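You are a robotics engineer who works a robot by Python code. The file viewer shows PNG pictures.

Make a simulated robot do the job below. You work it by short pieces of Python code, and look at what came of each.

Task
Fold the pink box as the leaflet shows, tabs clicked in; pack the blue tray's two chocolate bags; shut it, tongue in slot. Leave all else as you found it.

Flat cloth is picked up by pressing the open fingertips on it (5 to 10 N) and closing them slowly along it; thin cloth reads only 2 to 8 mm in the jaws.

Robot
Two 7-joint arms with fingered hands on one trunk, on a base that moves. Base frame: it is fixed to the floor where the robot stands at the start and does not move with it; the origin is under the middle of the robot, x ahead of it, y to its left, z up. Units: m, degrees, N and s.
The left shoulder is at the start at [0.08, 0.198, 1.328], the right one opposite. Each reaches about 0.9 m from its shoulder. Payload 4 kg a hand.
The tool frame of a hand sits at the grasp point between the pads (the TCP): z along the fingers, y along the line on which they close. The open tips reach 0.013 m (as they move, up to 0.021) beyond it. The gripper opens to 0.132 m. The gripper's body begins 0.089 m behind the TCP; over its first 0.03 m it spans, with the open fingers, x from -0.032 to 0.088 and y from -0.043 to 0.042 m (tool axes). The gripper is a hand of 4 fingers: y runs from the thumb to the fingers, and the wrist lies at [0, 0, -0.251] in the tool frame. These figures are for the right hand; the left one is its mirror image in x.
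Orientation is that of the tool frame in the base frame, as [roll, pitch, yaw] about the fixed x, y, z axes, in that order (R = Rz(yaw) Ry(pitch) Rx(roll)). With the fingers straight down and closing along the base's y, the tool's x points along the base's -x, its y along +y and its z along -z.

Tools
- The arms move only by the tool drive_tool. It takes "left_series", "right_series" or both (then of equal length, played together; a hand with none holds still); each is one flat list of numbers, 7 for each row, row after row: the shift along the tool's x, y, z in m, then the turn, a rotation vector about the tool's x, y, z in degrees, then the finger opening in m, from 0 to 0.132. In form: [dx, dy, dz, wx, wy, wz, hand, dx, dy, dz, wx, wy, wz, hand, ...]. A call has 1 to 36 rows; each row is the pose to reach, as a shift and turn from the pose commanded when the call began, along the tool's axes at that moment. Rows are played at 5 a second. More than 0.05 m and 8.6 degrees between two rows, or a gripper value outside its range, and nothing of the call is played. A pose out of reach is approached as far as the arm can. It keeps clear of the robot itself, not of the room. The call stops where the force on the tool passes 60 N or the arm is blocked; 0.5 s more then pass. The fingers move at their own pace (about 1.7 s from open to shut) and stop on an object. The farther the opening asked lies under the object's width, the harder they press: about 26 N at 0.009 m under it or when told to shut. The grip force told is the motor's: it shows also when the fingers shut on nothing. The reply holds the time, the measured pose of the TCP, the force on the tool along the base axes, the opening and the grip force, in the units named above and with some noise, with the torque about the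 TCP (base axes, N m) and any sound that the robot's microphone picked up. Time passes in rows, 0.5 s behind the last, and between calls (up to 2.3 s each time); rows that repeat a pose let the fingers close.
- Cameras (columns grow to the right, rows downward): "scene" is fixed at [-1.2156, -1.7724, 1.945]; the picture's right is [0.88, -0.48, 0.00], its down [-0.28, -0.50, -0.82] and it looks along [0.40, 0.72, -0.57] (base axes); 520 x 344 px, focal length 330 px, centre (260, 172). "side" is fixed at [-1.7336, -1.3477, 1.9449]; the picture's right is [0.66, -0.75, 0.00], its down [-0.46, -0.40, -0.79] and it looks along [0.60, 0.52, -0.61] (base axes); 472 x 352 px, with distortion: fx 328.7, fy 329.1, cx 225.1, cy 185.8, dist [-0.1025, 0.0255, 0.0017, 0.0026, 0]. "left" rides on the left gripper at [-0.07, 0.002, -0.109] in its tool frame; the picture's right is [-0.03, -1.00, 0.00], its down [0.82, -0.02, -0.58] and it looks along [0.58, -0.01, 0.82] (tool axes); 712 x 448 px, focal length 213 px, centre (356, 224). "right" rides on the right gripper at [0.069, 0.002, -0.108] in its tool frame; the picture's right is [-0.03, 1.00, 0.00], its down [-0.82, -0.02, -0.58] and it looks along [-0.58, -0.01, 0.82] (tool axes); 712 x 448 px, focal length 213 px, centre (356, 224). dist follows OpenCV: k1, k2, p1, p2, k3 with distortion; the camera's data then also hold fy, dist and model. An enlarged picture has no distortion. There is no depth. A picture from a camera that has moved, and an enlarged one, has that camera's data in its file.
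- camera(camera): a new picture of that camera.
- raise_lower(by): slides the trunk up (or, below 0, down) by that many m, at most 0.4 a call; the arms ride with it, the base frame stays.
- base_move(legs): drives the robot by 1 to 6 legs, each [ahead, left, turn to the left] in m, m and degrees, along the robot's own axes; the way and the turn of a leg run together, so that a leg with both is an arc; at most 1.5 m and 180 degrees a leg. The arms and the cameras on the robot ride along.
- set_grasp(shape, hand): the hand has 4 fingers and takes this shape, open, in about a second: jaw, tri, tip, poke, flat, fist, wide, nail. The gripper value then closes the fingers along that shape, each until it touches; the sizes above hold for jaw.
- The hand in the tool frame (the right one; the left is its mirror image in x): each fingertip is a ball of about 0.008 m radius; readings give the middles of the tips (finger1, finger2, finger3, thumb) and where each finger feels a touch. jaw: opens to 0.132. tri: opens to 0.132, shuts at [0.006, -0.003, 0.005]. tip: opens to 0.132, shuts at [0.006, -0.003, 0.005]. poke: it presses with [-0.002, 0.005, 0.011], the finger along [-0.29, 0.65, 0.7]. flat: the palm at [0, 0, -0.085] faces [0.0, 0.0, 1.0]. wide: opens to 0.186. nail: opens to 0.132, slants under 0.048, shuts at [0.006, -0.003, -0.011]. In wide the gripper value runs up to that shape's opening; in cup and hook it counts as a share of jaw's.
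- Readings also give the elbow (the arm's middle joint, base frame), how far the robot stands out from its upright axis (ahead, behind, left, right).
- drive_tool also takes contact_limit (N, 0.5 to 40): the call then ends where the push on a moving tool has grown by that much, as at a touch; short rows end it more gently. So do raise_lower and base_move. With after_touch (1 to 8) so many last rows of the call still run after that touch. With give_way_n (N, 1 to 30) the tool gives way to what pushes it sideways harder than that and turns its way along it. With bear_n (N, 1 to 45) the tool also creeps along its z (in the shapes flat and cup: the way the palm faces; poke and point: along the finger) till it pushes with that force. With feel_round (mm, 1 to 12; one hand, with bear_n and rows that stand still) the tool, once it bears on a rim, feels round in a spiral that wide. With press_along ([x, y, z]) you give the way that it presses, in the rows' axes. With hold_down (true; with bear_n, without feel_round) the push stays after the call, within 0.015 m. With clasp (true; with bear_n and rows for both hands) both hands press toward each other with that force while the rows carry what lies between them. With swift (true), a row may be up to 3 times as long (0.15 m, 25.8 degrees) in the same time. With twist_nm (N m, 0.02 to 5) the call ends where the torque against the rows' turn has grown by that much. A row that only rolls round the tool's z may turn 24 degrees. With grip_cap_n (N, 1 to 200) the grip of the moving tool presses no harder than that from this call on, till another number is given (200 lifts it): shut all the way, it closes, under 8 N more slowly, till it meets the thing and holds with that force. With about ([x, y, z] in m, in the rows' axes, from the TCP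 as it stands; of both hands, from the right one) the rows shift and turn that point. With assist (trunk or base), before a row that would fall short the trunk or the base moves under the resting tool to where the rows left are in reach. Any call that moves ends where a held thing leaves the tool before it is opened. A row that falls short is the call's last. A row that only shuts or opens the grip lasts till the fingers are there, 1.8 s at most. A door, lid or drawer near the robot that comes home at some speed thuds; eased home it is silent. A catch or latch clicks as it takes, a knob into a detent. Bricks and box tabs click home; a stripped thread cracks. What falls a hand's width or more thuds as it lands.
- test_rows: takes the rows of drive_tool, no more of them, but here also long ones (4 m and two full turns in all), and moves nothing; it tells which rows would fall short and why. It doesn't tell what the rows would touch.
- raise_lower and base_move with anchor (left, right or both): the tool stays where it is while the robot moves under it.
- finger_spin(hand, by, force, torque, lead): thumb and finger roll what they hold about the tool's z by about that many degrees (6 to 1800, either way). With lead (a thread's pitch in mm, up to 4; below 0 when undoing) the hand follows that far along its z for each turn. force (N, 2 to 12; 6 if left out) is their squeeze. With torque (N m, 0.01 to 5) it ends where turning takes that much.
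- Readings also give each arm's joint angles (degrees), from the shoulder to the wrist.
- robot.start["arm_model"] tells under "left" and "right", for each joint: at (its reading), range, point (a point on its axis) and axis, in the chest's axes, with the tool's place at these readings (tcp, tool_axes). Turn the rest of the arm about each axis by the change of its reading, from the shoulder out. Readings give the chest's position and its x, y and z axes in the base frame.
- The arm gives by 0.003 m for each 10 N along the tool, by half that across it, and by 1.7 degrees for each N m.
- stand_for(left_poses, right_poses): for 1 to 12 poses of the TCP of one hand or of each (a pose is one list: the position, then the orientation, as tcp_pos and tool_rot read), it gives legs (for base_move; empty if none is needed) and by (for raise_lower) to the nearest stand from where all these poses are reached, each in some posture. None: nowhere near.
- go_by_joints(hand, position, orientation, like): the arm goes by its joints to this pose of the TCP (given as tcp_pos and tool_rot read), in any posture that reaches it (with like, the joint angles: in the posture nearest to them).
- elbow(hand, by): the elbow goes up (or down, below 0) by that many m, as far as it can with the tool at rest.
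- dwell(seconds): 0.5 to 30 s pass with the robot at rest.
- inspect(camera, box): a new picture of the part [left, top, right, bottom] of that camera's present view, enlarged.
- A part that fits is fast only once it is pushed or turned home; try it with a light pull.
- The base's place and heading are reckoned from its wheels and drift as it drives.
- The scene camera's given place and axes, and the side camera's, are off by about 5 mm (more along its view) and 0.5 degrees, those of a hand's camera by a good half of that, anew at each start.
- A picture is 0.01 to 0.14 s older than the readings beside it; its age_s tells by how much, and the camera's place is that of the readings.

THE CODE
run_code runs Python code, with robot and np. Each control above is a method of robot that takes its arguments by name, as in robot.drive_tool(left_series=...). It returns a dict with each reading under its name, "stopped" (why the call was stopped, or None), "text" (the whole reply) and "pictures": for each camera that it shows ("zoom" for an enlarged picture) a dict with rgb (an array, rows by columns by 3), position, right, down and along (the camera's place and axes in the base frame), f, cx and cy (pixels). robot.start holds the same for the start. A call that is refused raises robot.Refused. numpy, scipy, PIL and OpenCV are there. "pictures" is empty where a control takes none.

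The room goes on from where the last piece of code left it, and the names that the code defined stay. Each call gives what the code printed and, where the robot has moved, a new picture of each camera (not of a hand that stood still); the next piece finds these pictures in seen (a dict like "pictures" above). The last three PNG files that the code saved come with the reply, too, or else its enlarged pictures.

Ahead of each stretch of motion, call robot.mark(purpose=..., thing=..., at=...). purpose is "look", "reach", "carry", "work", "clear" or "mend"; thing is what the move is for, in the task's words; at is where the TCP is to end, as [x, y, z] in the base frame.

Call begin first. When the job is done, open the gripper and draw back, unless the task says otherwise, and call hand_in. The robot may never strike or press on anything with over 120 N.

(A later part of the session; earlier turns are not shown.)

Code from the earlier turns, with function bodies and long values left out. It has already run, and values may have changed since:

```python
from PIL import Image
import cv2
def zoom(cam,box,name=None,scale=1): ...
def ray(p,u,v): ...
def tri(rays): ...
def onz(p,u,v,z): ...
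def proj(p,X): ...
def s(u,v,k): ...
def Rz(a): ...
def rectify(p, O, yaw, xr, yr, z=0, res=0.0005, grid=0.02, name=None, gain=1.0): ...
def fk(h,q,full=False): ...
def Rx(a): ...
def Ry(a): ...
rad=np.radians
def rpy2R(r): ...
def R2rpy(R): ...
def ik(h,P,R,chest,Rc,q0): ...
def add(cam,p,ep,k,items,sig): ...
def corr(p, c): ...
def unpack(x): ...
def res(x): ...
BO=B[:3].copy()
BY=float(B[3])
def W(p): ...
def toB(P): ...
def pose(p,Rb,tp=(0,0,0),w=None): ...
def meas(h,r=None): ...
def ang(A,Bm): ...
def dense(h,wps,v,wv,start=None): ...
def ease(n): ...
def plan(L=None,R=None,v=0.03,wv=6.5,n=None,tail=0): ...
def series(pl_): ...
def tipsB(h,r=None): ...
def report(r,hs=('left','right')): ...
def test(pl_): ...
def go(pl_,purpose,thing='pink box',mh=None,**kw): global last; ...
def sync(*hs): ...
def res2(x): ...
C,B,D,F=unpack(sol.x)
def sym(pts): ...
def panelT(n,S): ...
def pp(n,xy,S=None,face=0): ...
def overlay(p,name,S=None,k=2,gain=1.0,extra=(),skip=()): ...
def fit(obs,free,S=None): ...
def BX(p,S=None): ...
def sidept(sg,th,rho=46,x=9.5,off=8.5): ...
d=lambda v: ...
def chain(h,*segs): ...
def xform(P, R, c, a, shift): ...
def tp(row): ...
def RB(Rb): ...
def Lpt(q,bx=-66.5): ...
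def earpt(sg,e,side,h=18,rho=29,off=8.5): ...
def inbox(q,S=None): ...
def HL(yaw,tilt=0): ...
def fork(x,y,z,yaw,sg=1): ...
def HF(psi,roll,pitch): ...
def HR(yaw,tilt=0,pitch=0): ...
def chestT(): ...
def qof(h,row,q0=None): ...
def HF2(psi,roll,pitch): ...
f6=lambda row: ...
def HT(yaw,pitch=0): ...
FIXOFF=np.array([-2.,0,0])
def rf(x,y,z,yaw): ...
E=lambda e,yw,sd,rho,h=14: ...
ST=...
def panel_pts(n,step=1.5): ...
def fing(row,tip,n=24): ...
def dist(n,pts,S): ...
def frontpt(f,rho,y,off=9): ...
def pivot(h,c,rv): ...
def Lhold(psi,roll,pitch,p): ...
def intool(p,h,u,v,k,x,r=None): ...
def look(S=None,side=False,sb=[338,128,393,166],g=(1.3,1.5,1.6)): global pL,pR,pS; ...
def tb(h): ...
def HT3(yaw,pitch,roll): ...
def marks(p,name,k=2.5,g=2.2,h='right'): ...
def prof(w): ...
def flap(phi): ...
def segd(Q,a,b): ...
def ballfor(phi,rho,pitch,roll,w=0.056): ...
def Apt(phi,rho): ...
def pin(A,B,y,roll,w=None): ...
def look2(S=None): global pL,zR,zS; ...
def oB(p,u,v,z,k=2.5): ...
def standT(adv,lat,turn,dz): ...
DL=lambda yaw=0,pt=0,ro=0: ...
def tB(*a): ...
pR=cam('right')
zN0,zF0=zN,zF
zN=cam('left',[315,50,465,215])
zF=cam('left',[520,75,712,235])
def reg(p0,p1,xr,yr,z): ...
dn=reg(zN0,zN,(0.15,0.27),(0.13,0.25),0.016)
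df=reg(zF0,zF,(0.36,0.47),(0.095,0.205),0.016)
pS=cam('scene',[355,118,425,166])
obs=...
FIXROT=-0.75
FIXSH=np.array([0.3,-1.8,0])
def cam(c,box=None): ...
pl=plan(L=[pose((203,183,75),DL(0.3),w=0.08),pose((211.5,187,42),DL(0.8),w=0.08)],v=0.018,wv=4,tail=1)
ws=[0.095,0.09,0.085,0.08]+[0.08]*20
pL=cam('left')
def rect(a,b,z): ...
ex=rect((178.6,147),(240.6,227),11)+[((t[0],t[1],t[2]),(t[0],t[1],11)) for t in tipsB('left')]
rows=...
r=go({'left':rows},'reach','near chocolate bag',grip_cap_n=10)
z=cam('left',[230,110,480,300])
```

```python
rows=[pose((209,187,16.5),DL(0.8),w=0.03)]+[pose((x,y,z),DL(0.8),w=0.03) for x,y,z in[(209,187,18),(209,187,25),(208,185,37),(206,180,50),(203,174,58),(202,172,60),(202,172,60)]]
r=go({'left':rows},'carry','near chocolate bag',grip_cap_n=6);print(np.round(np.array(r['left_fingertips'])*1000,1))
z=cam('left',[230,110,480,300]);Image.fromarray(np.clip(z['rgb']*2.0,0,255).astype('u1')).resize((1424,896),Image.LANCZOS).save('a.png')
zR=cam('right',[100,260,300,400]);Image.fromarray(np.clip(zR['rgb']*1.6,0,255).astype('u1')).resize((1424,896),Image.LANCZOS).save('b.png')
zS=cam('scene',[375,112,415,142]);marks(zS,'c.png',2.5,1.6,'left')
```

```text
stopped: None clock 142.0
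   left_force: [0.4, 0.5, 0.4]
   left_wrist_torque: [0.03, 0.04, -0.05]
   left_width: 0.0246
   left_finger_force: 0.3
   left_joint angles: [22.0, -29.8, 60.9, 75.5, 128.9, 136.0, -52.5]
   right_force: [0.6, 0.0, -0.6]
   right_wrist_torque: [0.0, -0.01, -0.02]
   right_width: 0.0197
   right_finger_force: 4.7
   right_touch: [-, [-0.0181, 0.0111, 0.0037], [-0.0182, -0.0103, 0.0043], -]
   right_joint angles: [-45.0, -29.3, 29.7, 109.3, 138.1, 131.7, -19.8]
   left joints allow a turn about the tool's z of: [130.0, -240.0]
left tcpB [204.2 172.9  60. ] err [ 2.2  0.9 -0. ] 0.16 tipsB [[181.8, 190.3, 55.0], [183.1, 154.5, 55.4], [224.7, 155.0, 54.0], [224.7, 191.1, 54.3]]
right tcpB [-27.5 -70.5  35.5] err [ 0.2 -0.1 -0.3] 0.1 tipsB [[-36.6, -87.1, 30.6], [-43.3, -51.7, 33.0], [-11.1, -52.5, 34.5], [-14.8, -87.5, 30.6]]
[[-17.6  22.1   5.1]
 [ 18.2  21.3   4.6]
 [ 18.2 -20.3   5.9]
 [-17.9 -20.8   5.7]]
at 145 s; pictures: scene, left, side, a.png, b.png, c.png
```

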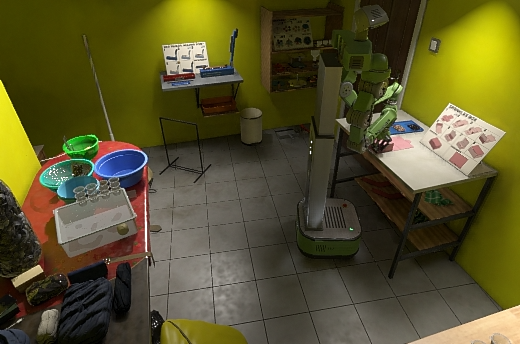

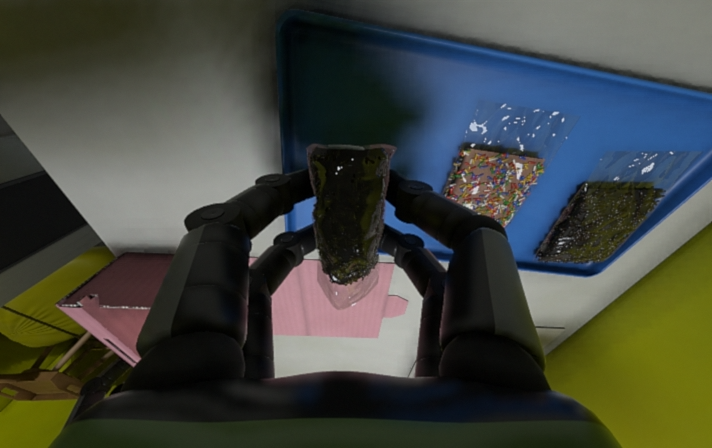

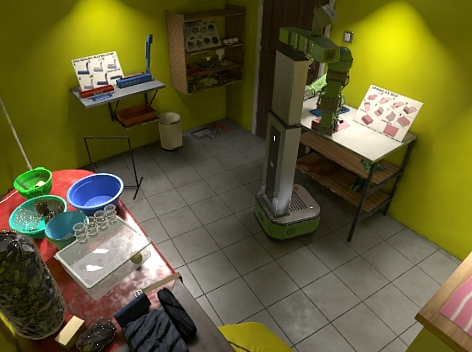

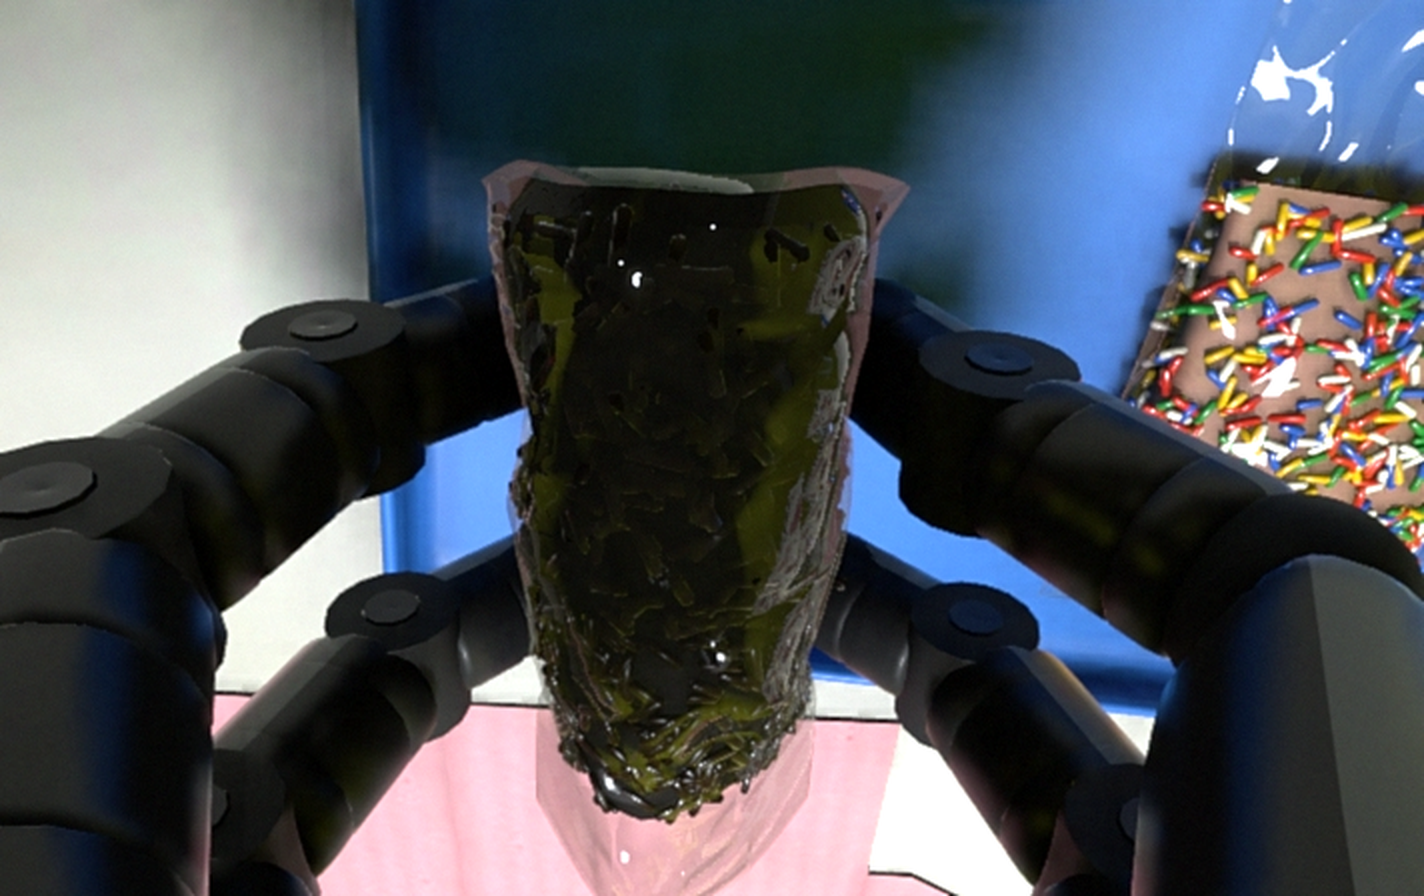

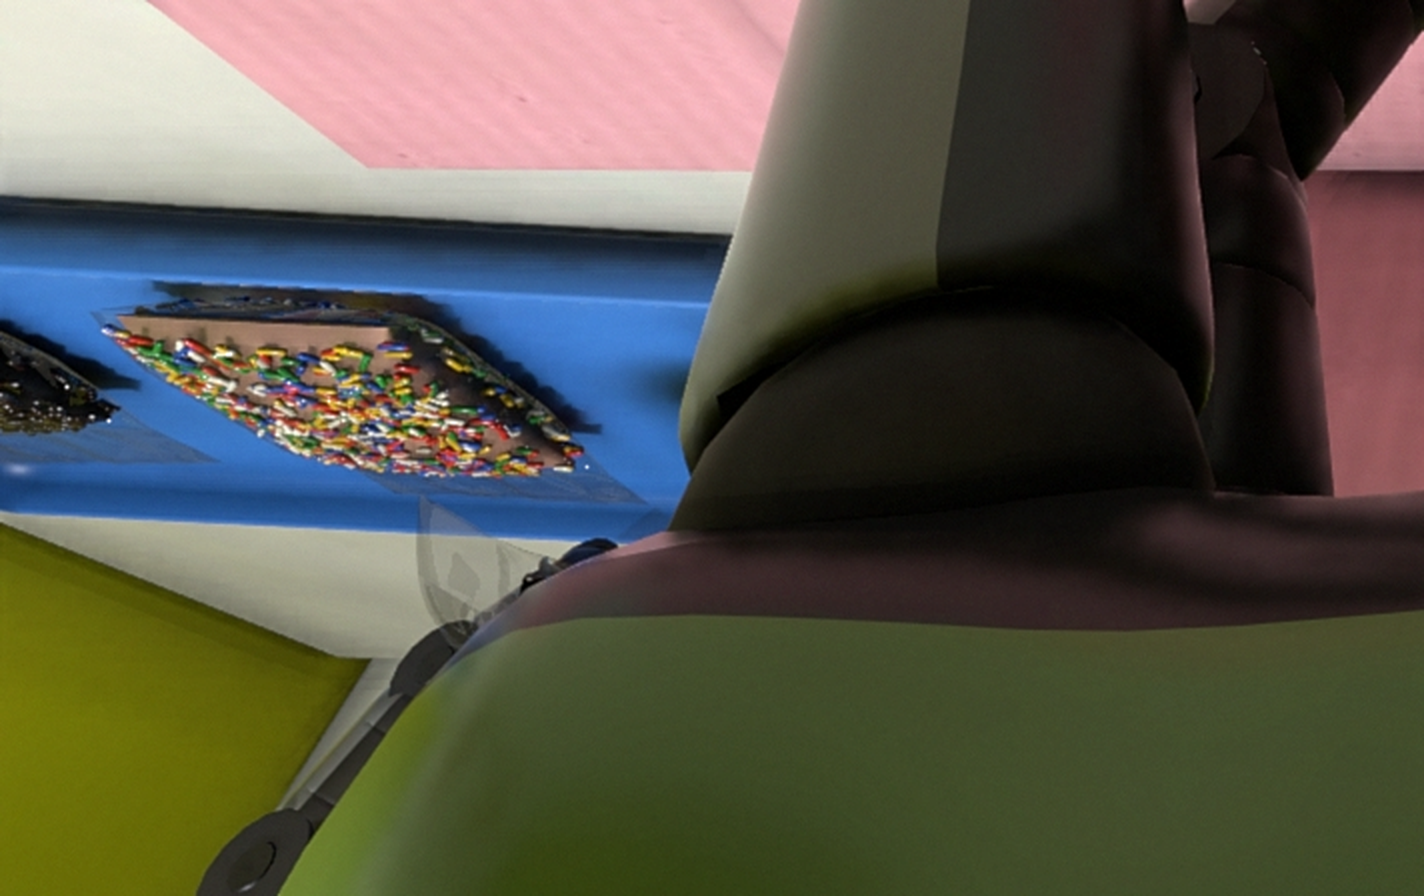

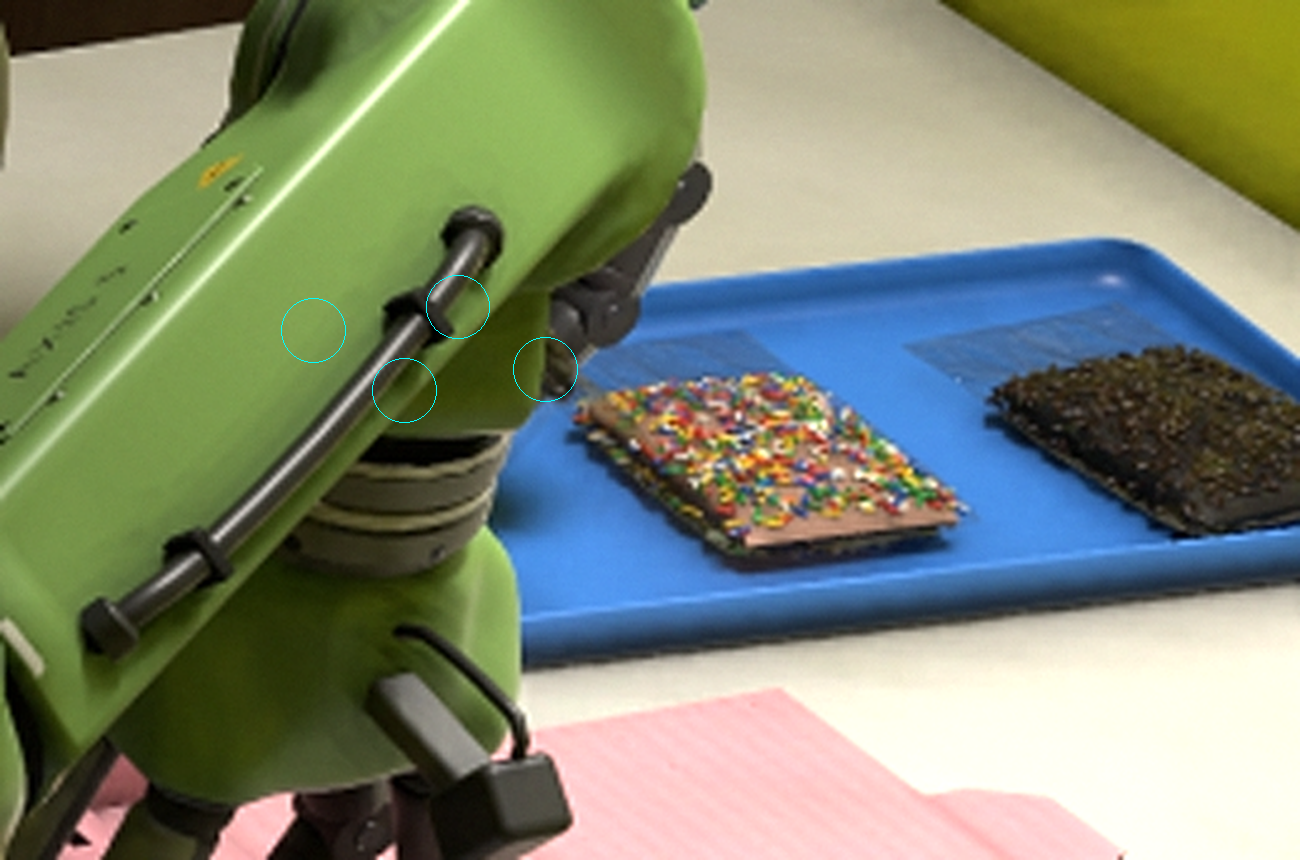

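```python
MIDL=(0,0,5.2)
def Lb(p,pitch=0,yaw=0,roll=0,w=None,tp_=MIDL): return pose(BX(p),HF2(yaw,roll,pitch),tp_,w)
wl=[Lb((222,105,54),0,1),Lb((185,42,48),-2),Lb((135,24,38),-6),Lb((95,24,26),-10),Lb((76,24,18),-12)]
pl=plan(L=wl,v=0.025,wv=4)
q=None
for row in pl['left']:
    q,e=qof('left',row,q);print(np.round(inbox(toB(row[0]))),np.round(q),round(e,1))
rt=robot.test_rows(**series(pl));print(rt['text'][:500])
```

```text
[233. 162.  60.] [ 20. -30.  61.  76. 129. 136. -50.] 0.0
[231. 141.  60.] [ 16. -30.  60.  77. 129. 136. -47.] 0.0
[226. 118.  59.] [ 12. -31.  60.  78. 128. 137. -43.] 0.0
[219.  95.  59.] [  8. -31.  59.  79. 128. 137. -40.] 0.0
[208.  70.  57.] [  3. -31.  59.  79. 127. 138. -37.] 0.0
[195.  49.  55.] [ -1. -32.  58.  80. 127. 139. -33.] 0.0
[176.  38.  52.] [ -4. -33.  58.  82. 127. 140. -31.] 0.0
[153.  29.  47.] [ -6. -36.  58.  83. 127. 142. -29.] 0.0
[130.  23.  42.] [ -9. -38.  57.  85. 127. 143. -28.] 0.0
[107.  24.  35.] [-10. -40.  57.  86. 128. 144. -27.] 0.0
[87. 24. 28.] [-11. -42.  56.  87. 129. 144. -26.] 0.0
[77. 24. 23.] [-11. -42.  55.  88. 130. 144. -25.] 0.0
every row is in reach
left fingertips at the last pose, as now bent (base frame): [[0.401, -0.436, 0.823], [0.393, -0.471, 0.823], [0.432, -0.48, 0.814], [0.441, -0.446, 0.813]]
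at 145 s; pictures: scene, side
```

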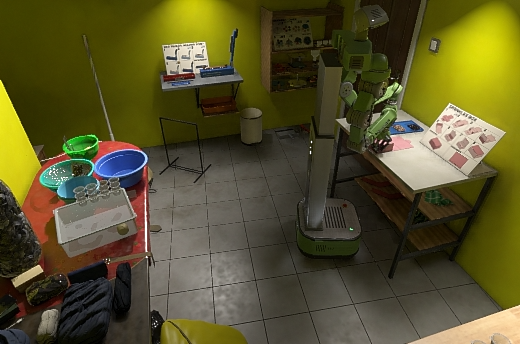

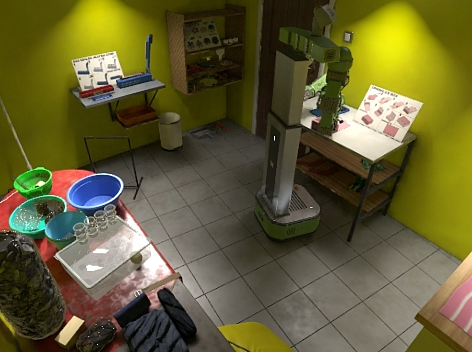

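```python
r=go(pl,'carry','near chocolate bag');tb('left')
pL=cam('left');overlay(pL,'a.png',ST,2,1.6)
zR=cam('right',[150,150,420,360]);overlay(zR,'b.png',ST,2,1.6)
```

```text
stopped: None clock 147.6
   left_force: [0.7, -0.3, -1.1]
   left_wrist_torque: [0.01, -0.01, 0.03]
   left_width: 0.0245
   left_finger_force: 0.9
   left_joint angles: [-11.0, -42.0, 54.6, 88.0, 129.1, 144.1, -25.6]
   right_force: [0.0, 0.3, 0.4]
   right_wrist_torque: [0.02, -0.02, -0.01]
   right_width: 0.0202
   right_finger_force: 5.3
   right_touch: [-, [-0.0184, 0.0101, 0.0039], [-0.0184, -0.0103, 0.0048], -]
   right_joint angles: [-45.0, -29.3, 29.7, 109.3, 138.1, 131.7, -19.8]
   left joints allow a turn about the tool's z of: [160.0, -210.0]
left tcpB [44.  24.8 24.7] err [ 1.1 -0.4  1.6] 0.16 tipsB [[21.6, 42.8, 24.3], [21.9, 7.0, 24.6], [62.3, 6.3, 14.7], [63.5, 42.4, 14.9]]
right tcpB [-27.9 -70.5  35.4] err [-0.2 -0.1 -0.4] 0.1 tipsB [[-37.0, -87.1, 30.5], [-43.7, -51.8, 32.9], [-11.5, -52.6, 34.4], [-14.1, -88.8, 30.2]]
left tips box [[55.5, 41.2, 24.3], [56.4, 5.4, 24.6], [96.8, 5.5, 14.7], [97.3, 41.6, 14.9]] tool [[-17.6, 22.1, 5.1], [18.2, 21.3, 4.6], [18.2, -20.3, 5.9], [-17.9, -20.8, 5.7]]
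at 148 s; pictures: scene, left, side, a.png, b.png
```

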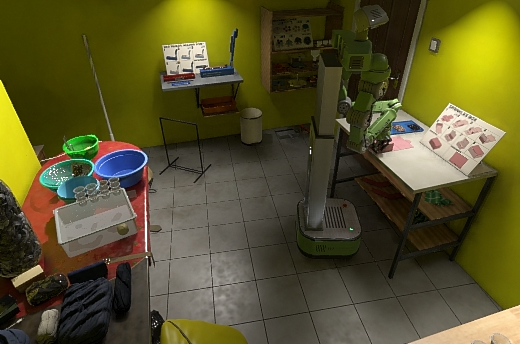

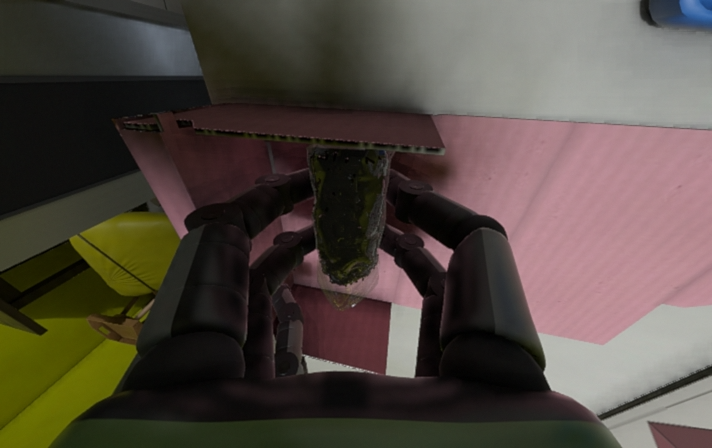

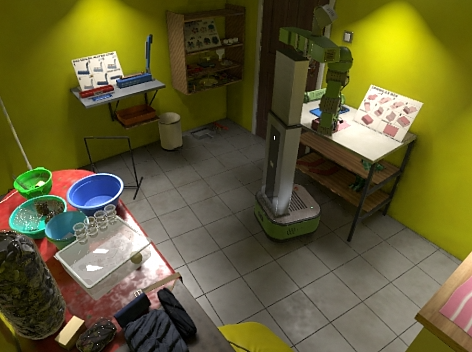

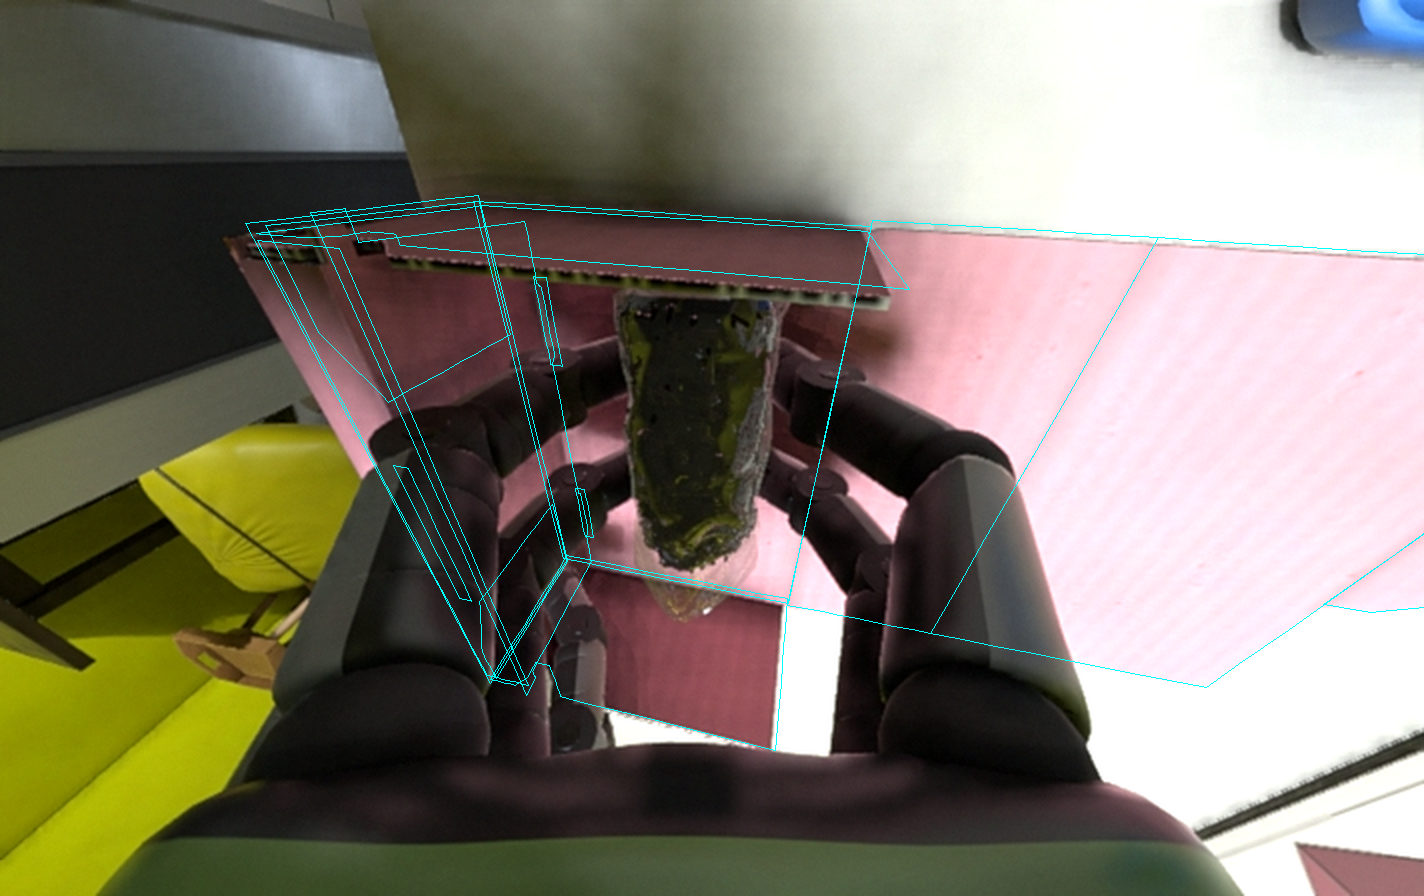

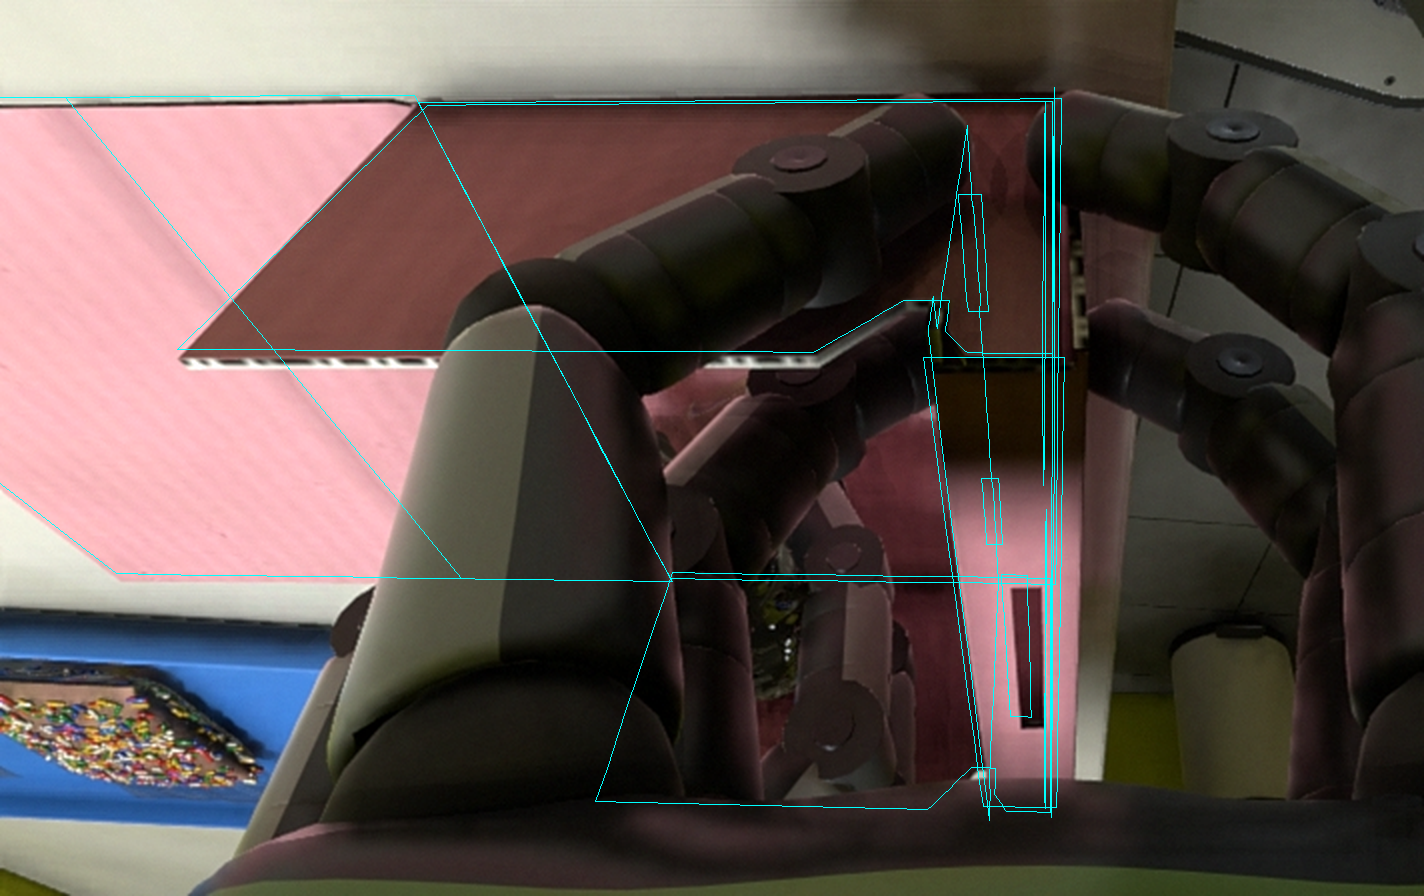

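```python
rows=[Lb((75,24,17.5),-12,w=0.04),Lb((75,24,18.5),-13,w=0.058),Lb((76,24,20.5),-14,w=0.076),Lb((76,24,22),-14,w=0.076)]
r=go({'left':rows},'clear','near chocolate bag');tb('left')
pL=cam('left');overlay(pL,'a.png',ST,2,1.8)
```

```text
stopped: None clock 148.9
   left_force: [0.8, -0.2, -0.6]
   left_wrist_torque: [-0.03, -0.01, 0.0]
   left_width: 0.0758
   left_finger_force: 0.1
   left_joint angles: [-9.9, -41.9, 57.2, 85.1, 127.7, 147.5, -28.8]
   right_force: [-0.6, 0.0, -0.1]
   right_wrist_torque: [-0.02, -0.01, 0.0]
   right_width: 0.0207
   right_finger_force: 5.5
   right_touch: [-, [-0.018, 0.0093, 0.004], [-0.0175, -0.0087, 0.0042], -]
   right_joint angles: [-45.0, -29.3, 29.7, 109.3, 138.1, 131.7, -19.8]
   left joints allow a turn about the tool's z of: [160.0, -210.0]
left tcpB [43.6 24.3 28.1] err [ 0.5 -0.8  1. ] 0.26 tipsB [[-1.6, 42.1, 34.6], [-1.7, 6.8, 34.1], [86.3, 5.7, 12.3], [88.8, 41.7, 12.2]]
right tcpB [-28.  -70.6  35.4] err [-0.3 -0.2 -0.4] 0.1 tipsB [[-38.6, -87.9, 30.8], [-43.8, -51.8, 32.9], [-11.6, -52.6, 34.4], [-14.2, -88.8, 30.2]]
left tips box [[32.3, 40.1, 34.6], [32.8, 4.8, 34.1], [120.9, 5.3, 12.3], [122.6, 41.3, 12.2]] tool [[-17.0, 45.7, 4.6], [18.3, 45.1, 5.1], [17.9, -45.6, 5.0], [-18.1, -47.4, 4.5]]
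at 149 s; pictures: scene, left, side, a.png
```

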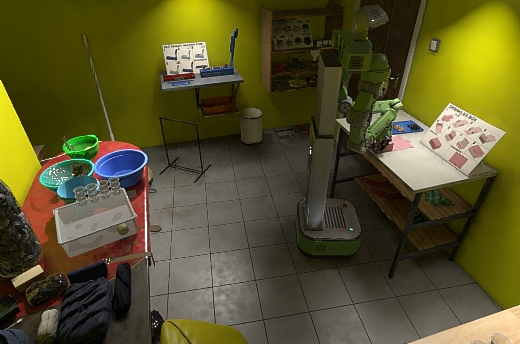

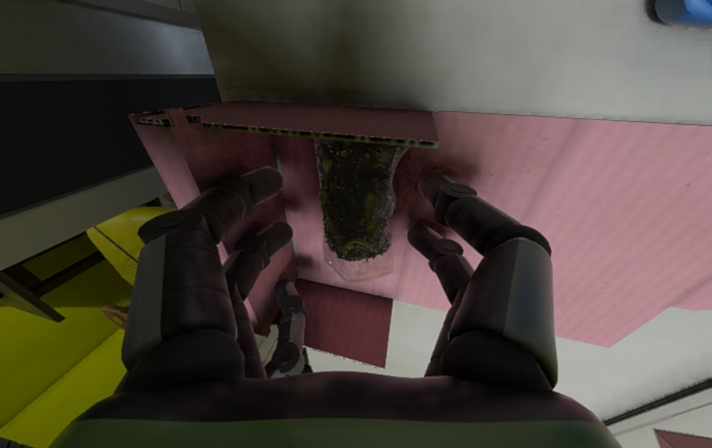

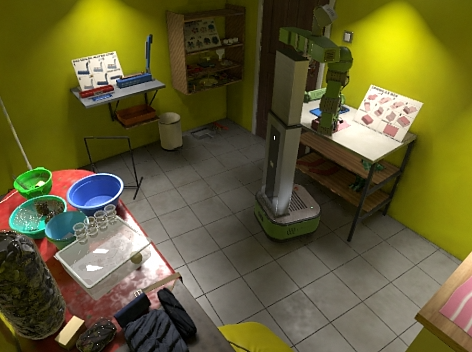

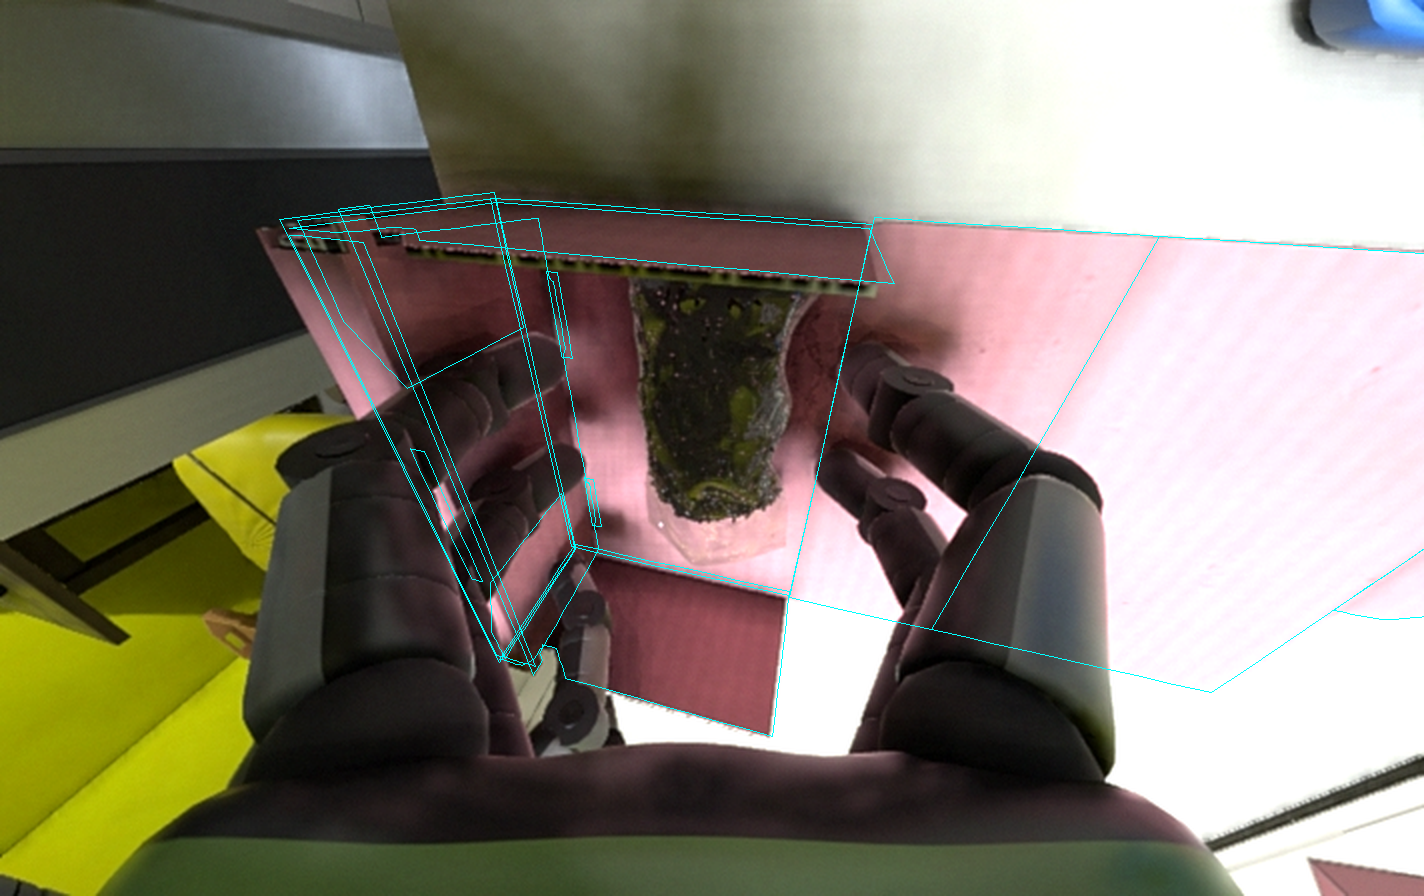

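```python
zB0=cam('left',[270,120,450,310])
wl=[Lb((80,24,42),-12),Lb((96,25,60),-8),Lb((190,38,66),-2),pose((330,115,68),DL(1.5)),pose((398,137,56),DL(2.3)),pose((409,139,42),DL(2.3))]
pl=plan(L=wl,v=0.035,wv=5,tail=1);print(len(pl['left']),max(qof('left',row)[1] for row in pl['left']))
r=go(pl,'reach','far chocolate bag');print(np.round(np.array(r['left_fingertips'])*1000,1))
z=cam('left',[210,90,500,310])
ex=rect((386.8,98),(448.8,180),11)+[((t[0],t[1],t[2]),(t[0],t[1],13)) for t in tipsB('left')]
overlay(z,'a.png',ST,2,1.7,ex);zF=z
zS=cam('scene',[400,110,430,136]);marks(zS,'b.png',2.5,1.6,'left')
zR=cam('right',[200,200,380,350]);overlay(zR,'c.png',ST,2,1.8)
```

```text
15 0.0006795366250917221
stopped: None clock 152.4
   left_force: [-0.5, 0.1, 1.0]
   left_wrist_torque: [0.0, -0.03, 0.0]
   left_width: 0.0759
   left_finger_force: 0.0
   left_joint angles: [17.5, 28.0, 26.4, 38.6, 142.2, 114.1, -33.2]
   right_force: [0.6, 0.1, 0.4]
   right_wrist_torque: [0.01, 0.0, 0.03]
   right_width: 0.0204
   right_finger_force: 5.8
   right_touch: [-, [-0.0184, 0.0089, 0.0045], [-0.0184, -0.01, 0.0043], -]
   right_joint angles: [-45.2, -29.4, 29.7, 109.5, 138.1, 131.7, -19.6]
   left joints allow a turn about the tool's z of: [140.0, -200.0]
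left tcpB [410.2 139.5  41.4] err [ 1.2  0.5 -0.6] 0.46 tipsB [[363.9, 154.8, 37.1], [365.8, 119.6, 36.4], [456.4, 123.3, 36.1], [456.9, 159.4, 36.7]]
right tcpB [-27.7 -70.2  35.3] err [ 0.1  0.2 -0.5] 0.1 tipsB [[-38.4, -87.5, 29.3], [-43.5, -51.4, 32.8], [-11.3, -52.2, 34.3], [-13.9, -88.4, 30.1]]
[[-17.   45.7   4.6]
 [ 18.3  45.1   5.1]
 [ 17.9 -45.6   5. ]
 [-18.1 -47.4   4.5]]
at 152 s; pictures: scene, left, side, a.png, b.png, c.png
```

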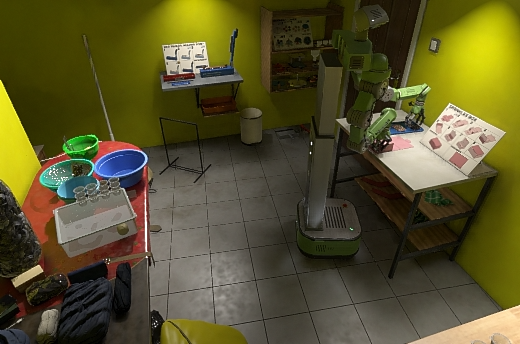

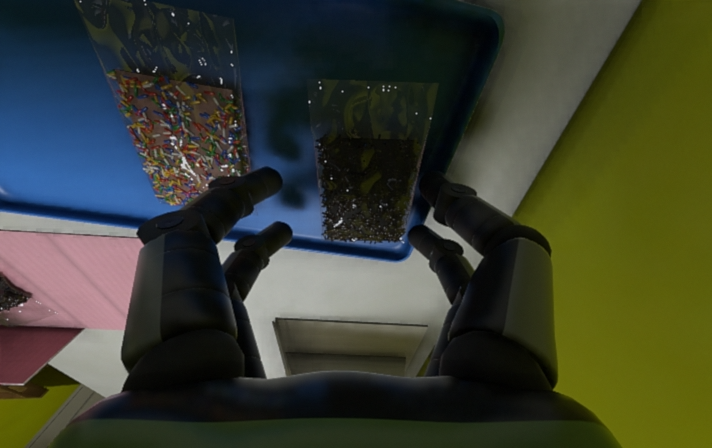

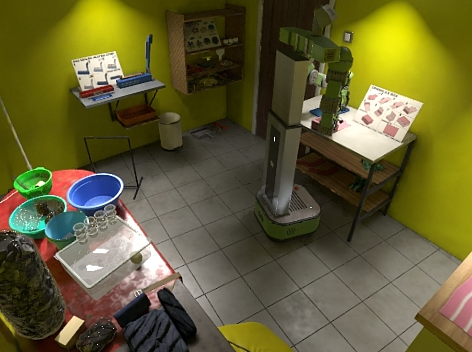

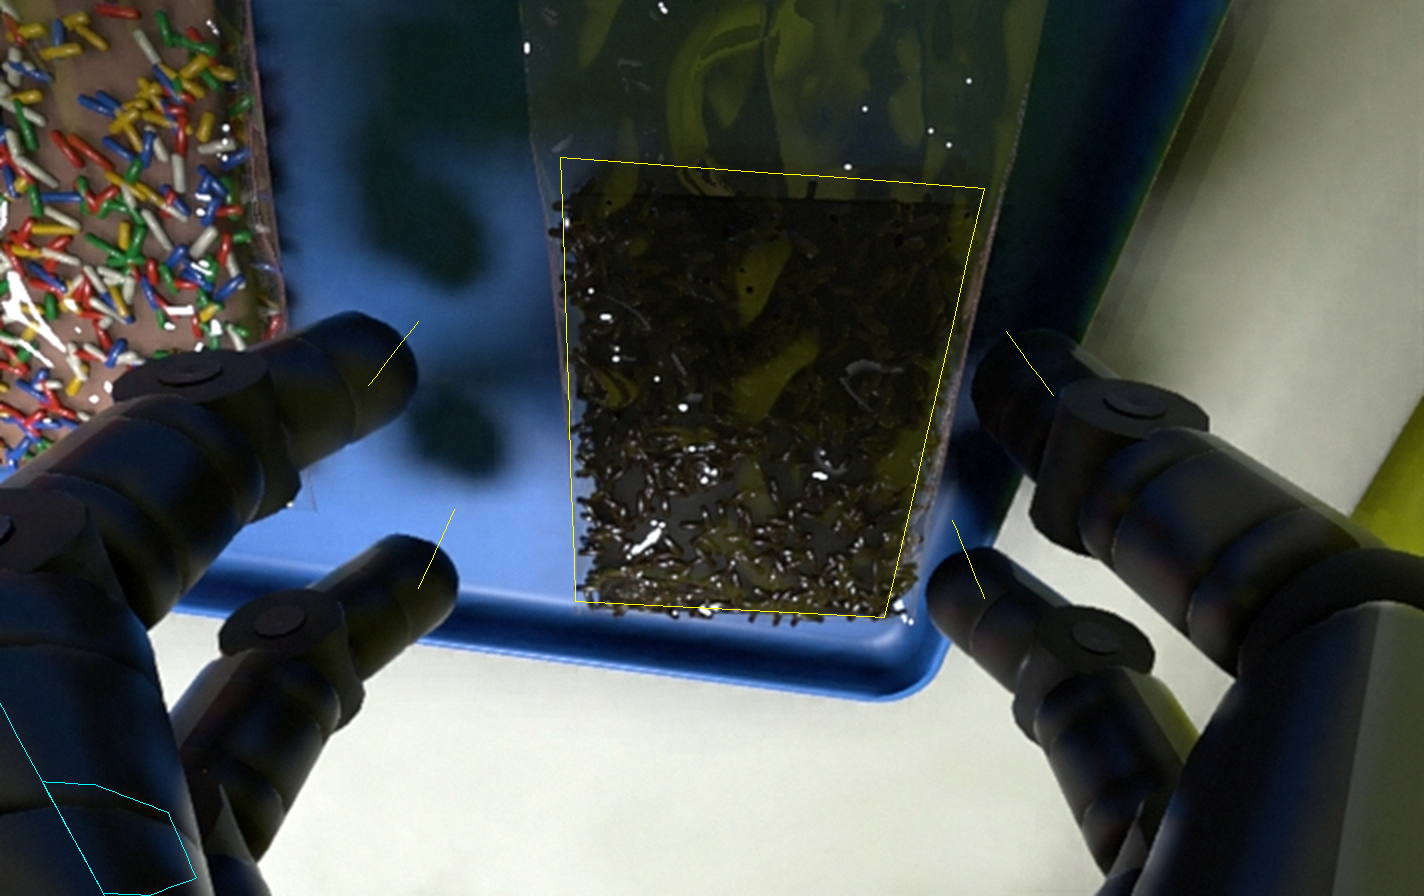

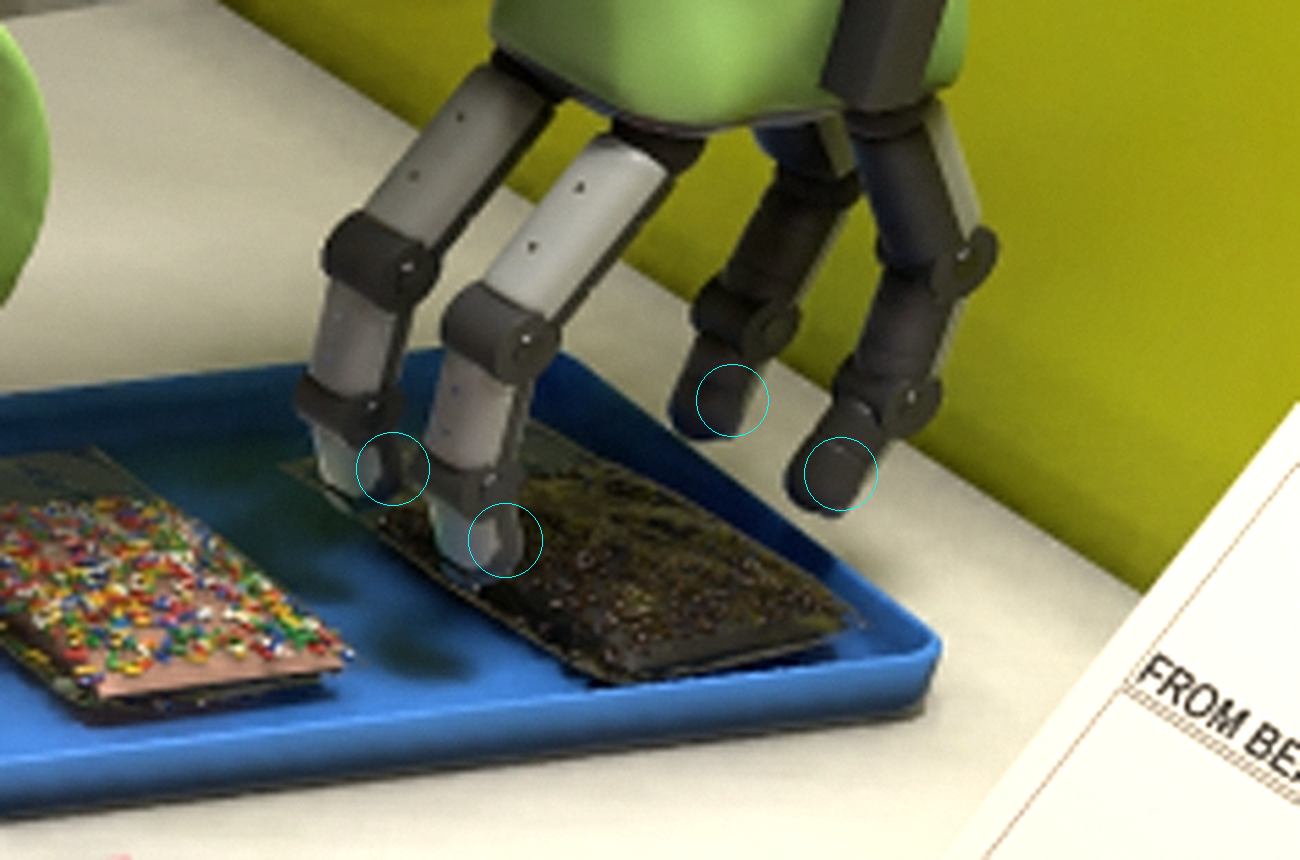

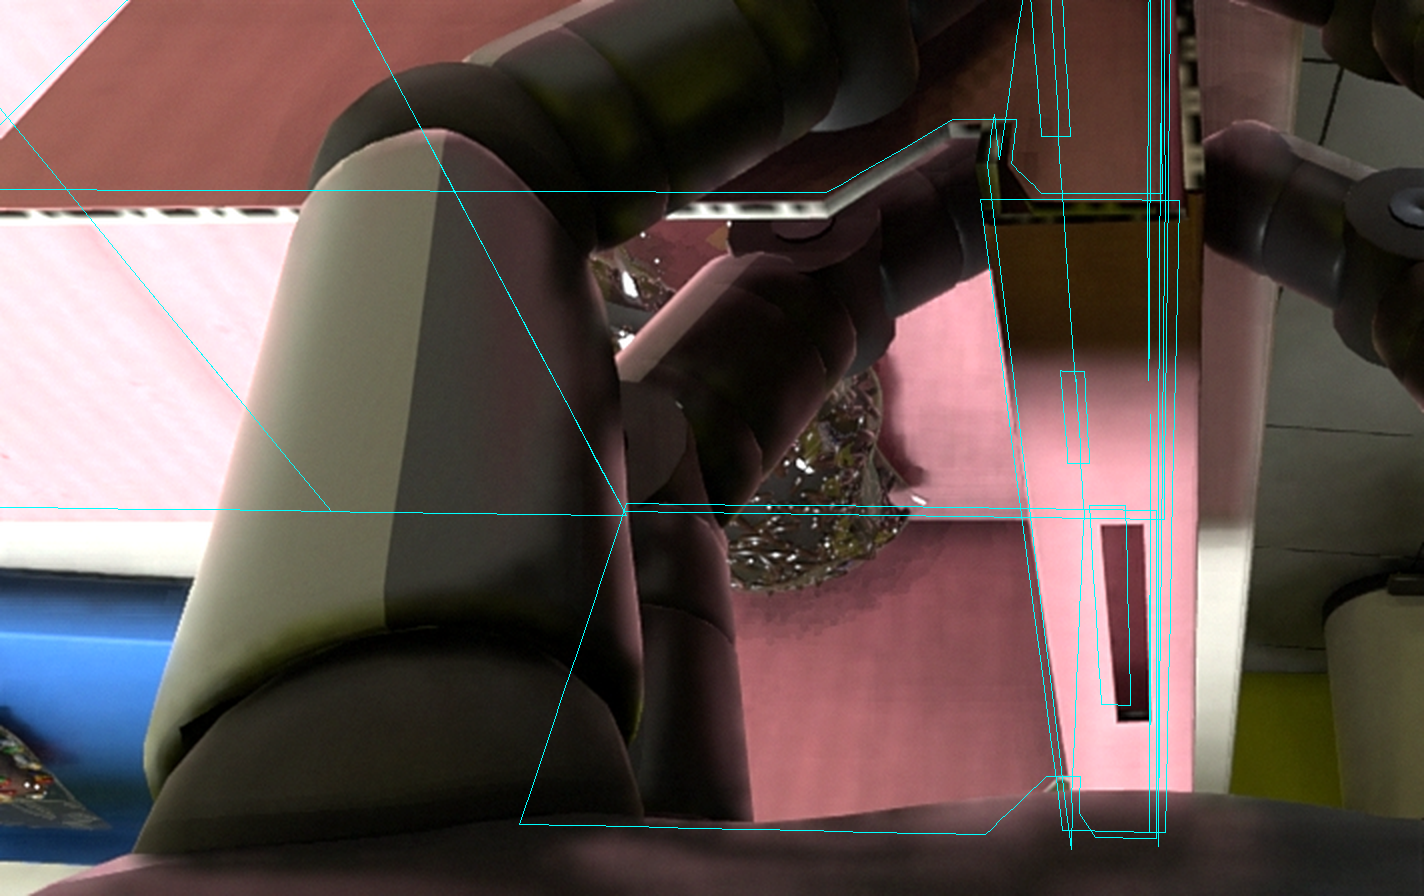

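```python
for z in(14,18):
    print(z,'rim',[oB(zF,u,v,z,2).tolist() for u,v in[(1228,5),(1087,338),(1022,490),(950,645)]])
print('film',[oB(zF,u,v,11,2).tolist() for u,v in[(990,260),(942,470),(545,215),(568,430),(620,198),(900,200),(700,618)]])
z=cam('left',[0,240,110,400]);overlay(z,'a.png',ST,2,2.2);zB1=z
overlay(zB0,'b.png',ST,2,2.2)
```

```text
14 rim [[473.8, 204.8, 14.0], [469.6, 159.5, 14.0], [466.9, 131.0, 14.0], [462.2, 94.2, 14.0]]
18 rim [[471.8, 204.8, 18.0], [467.8, 160.9, 18.0], [465.1, 133.4, 18.0], [460.6, 97.6, 18.0]]
film [[452.2, 169.7, 11.0], [452.9, 132.5, 11.0], [384.2, 171.8, 11.0], [386.5, 136.0, 11.0], [395.4, 175.0, 11.0], [436.8, 177.5, 11.0], [411.7, 95.4, 11.0]]
at 152 s; pictures: a.png, b.png
```

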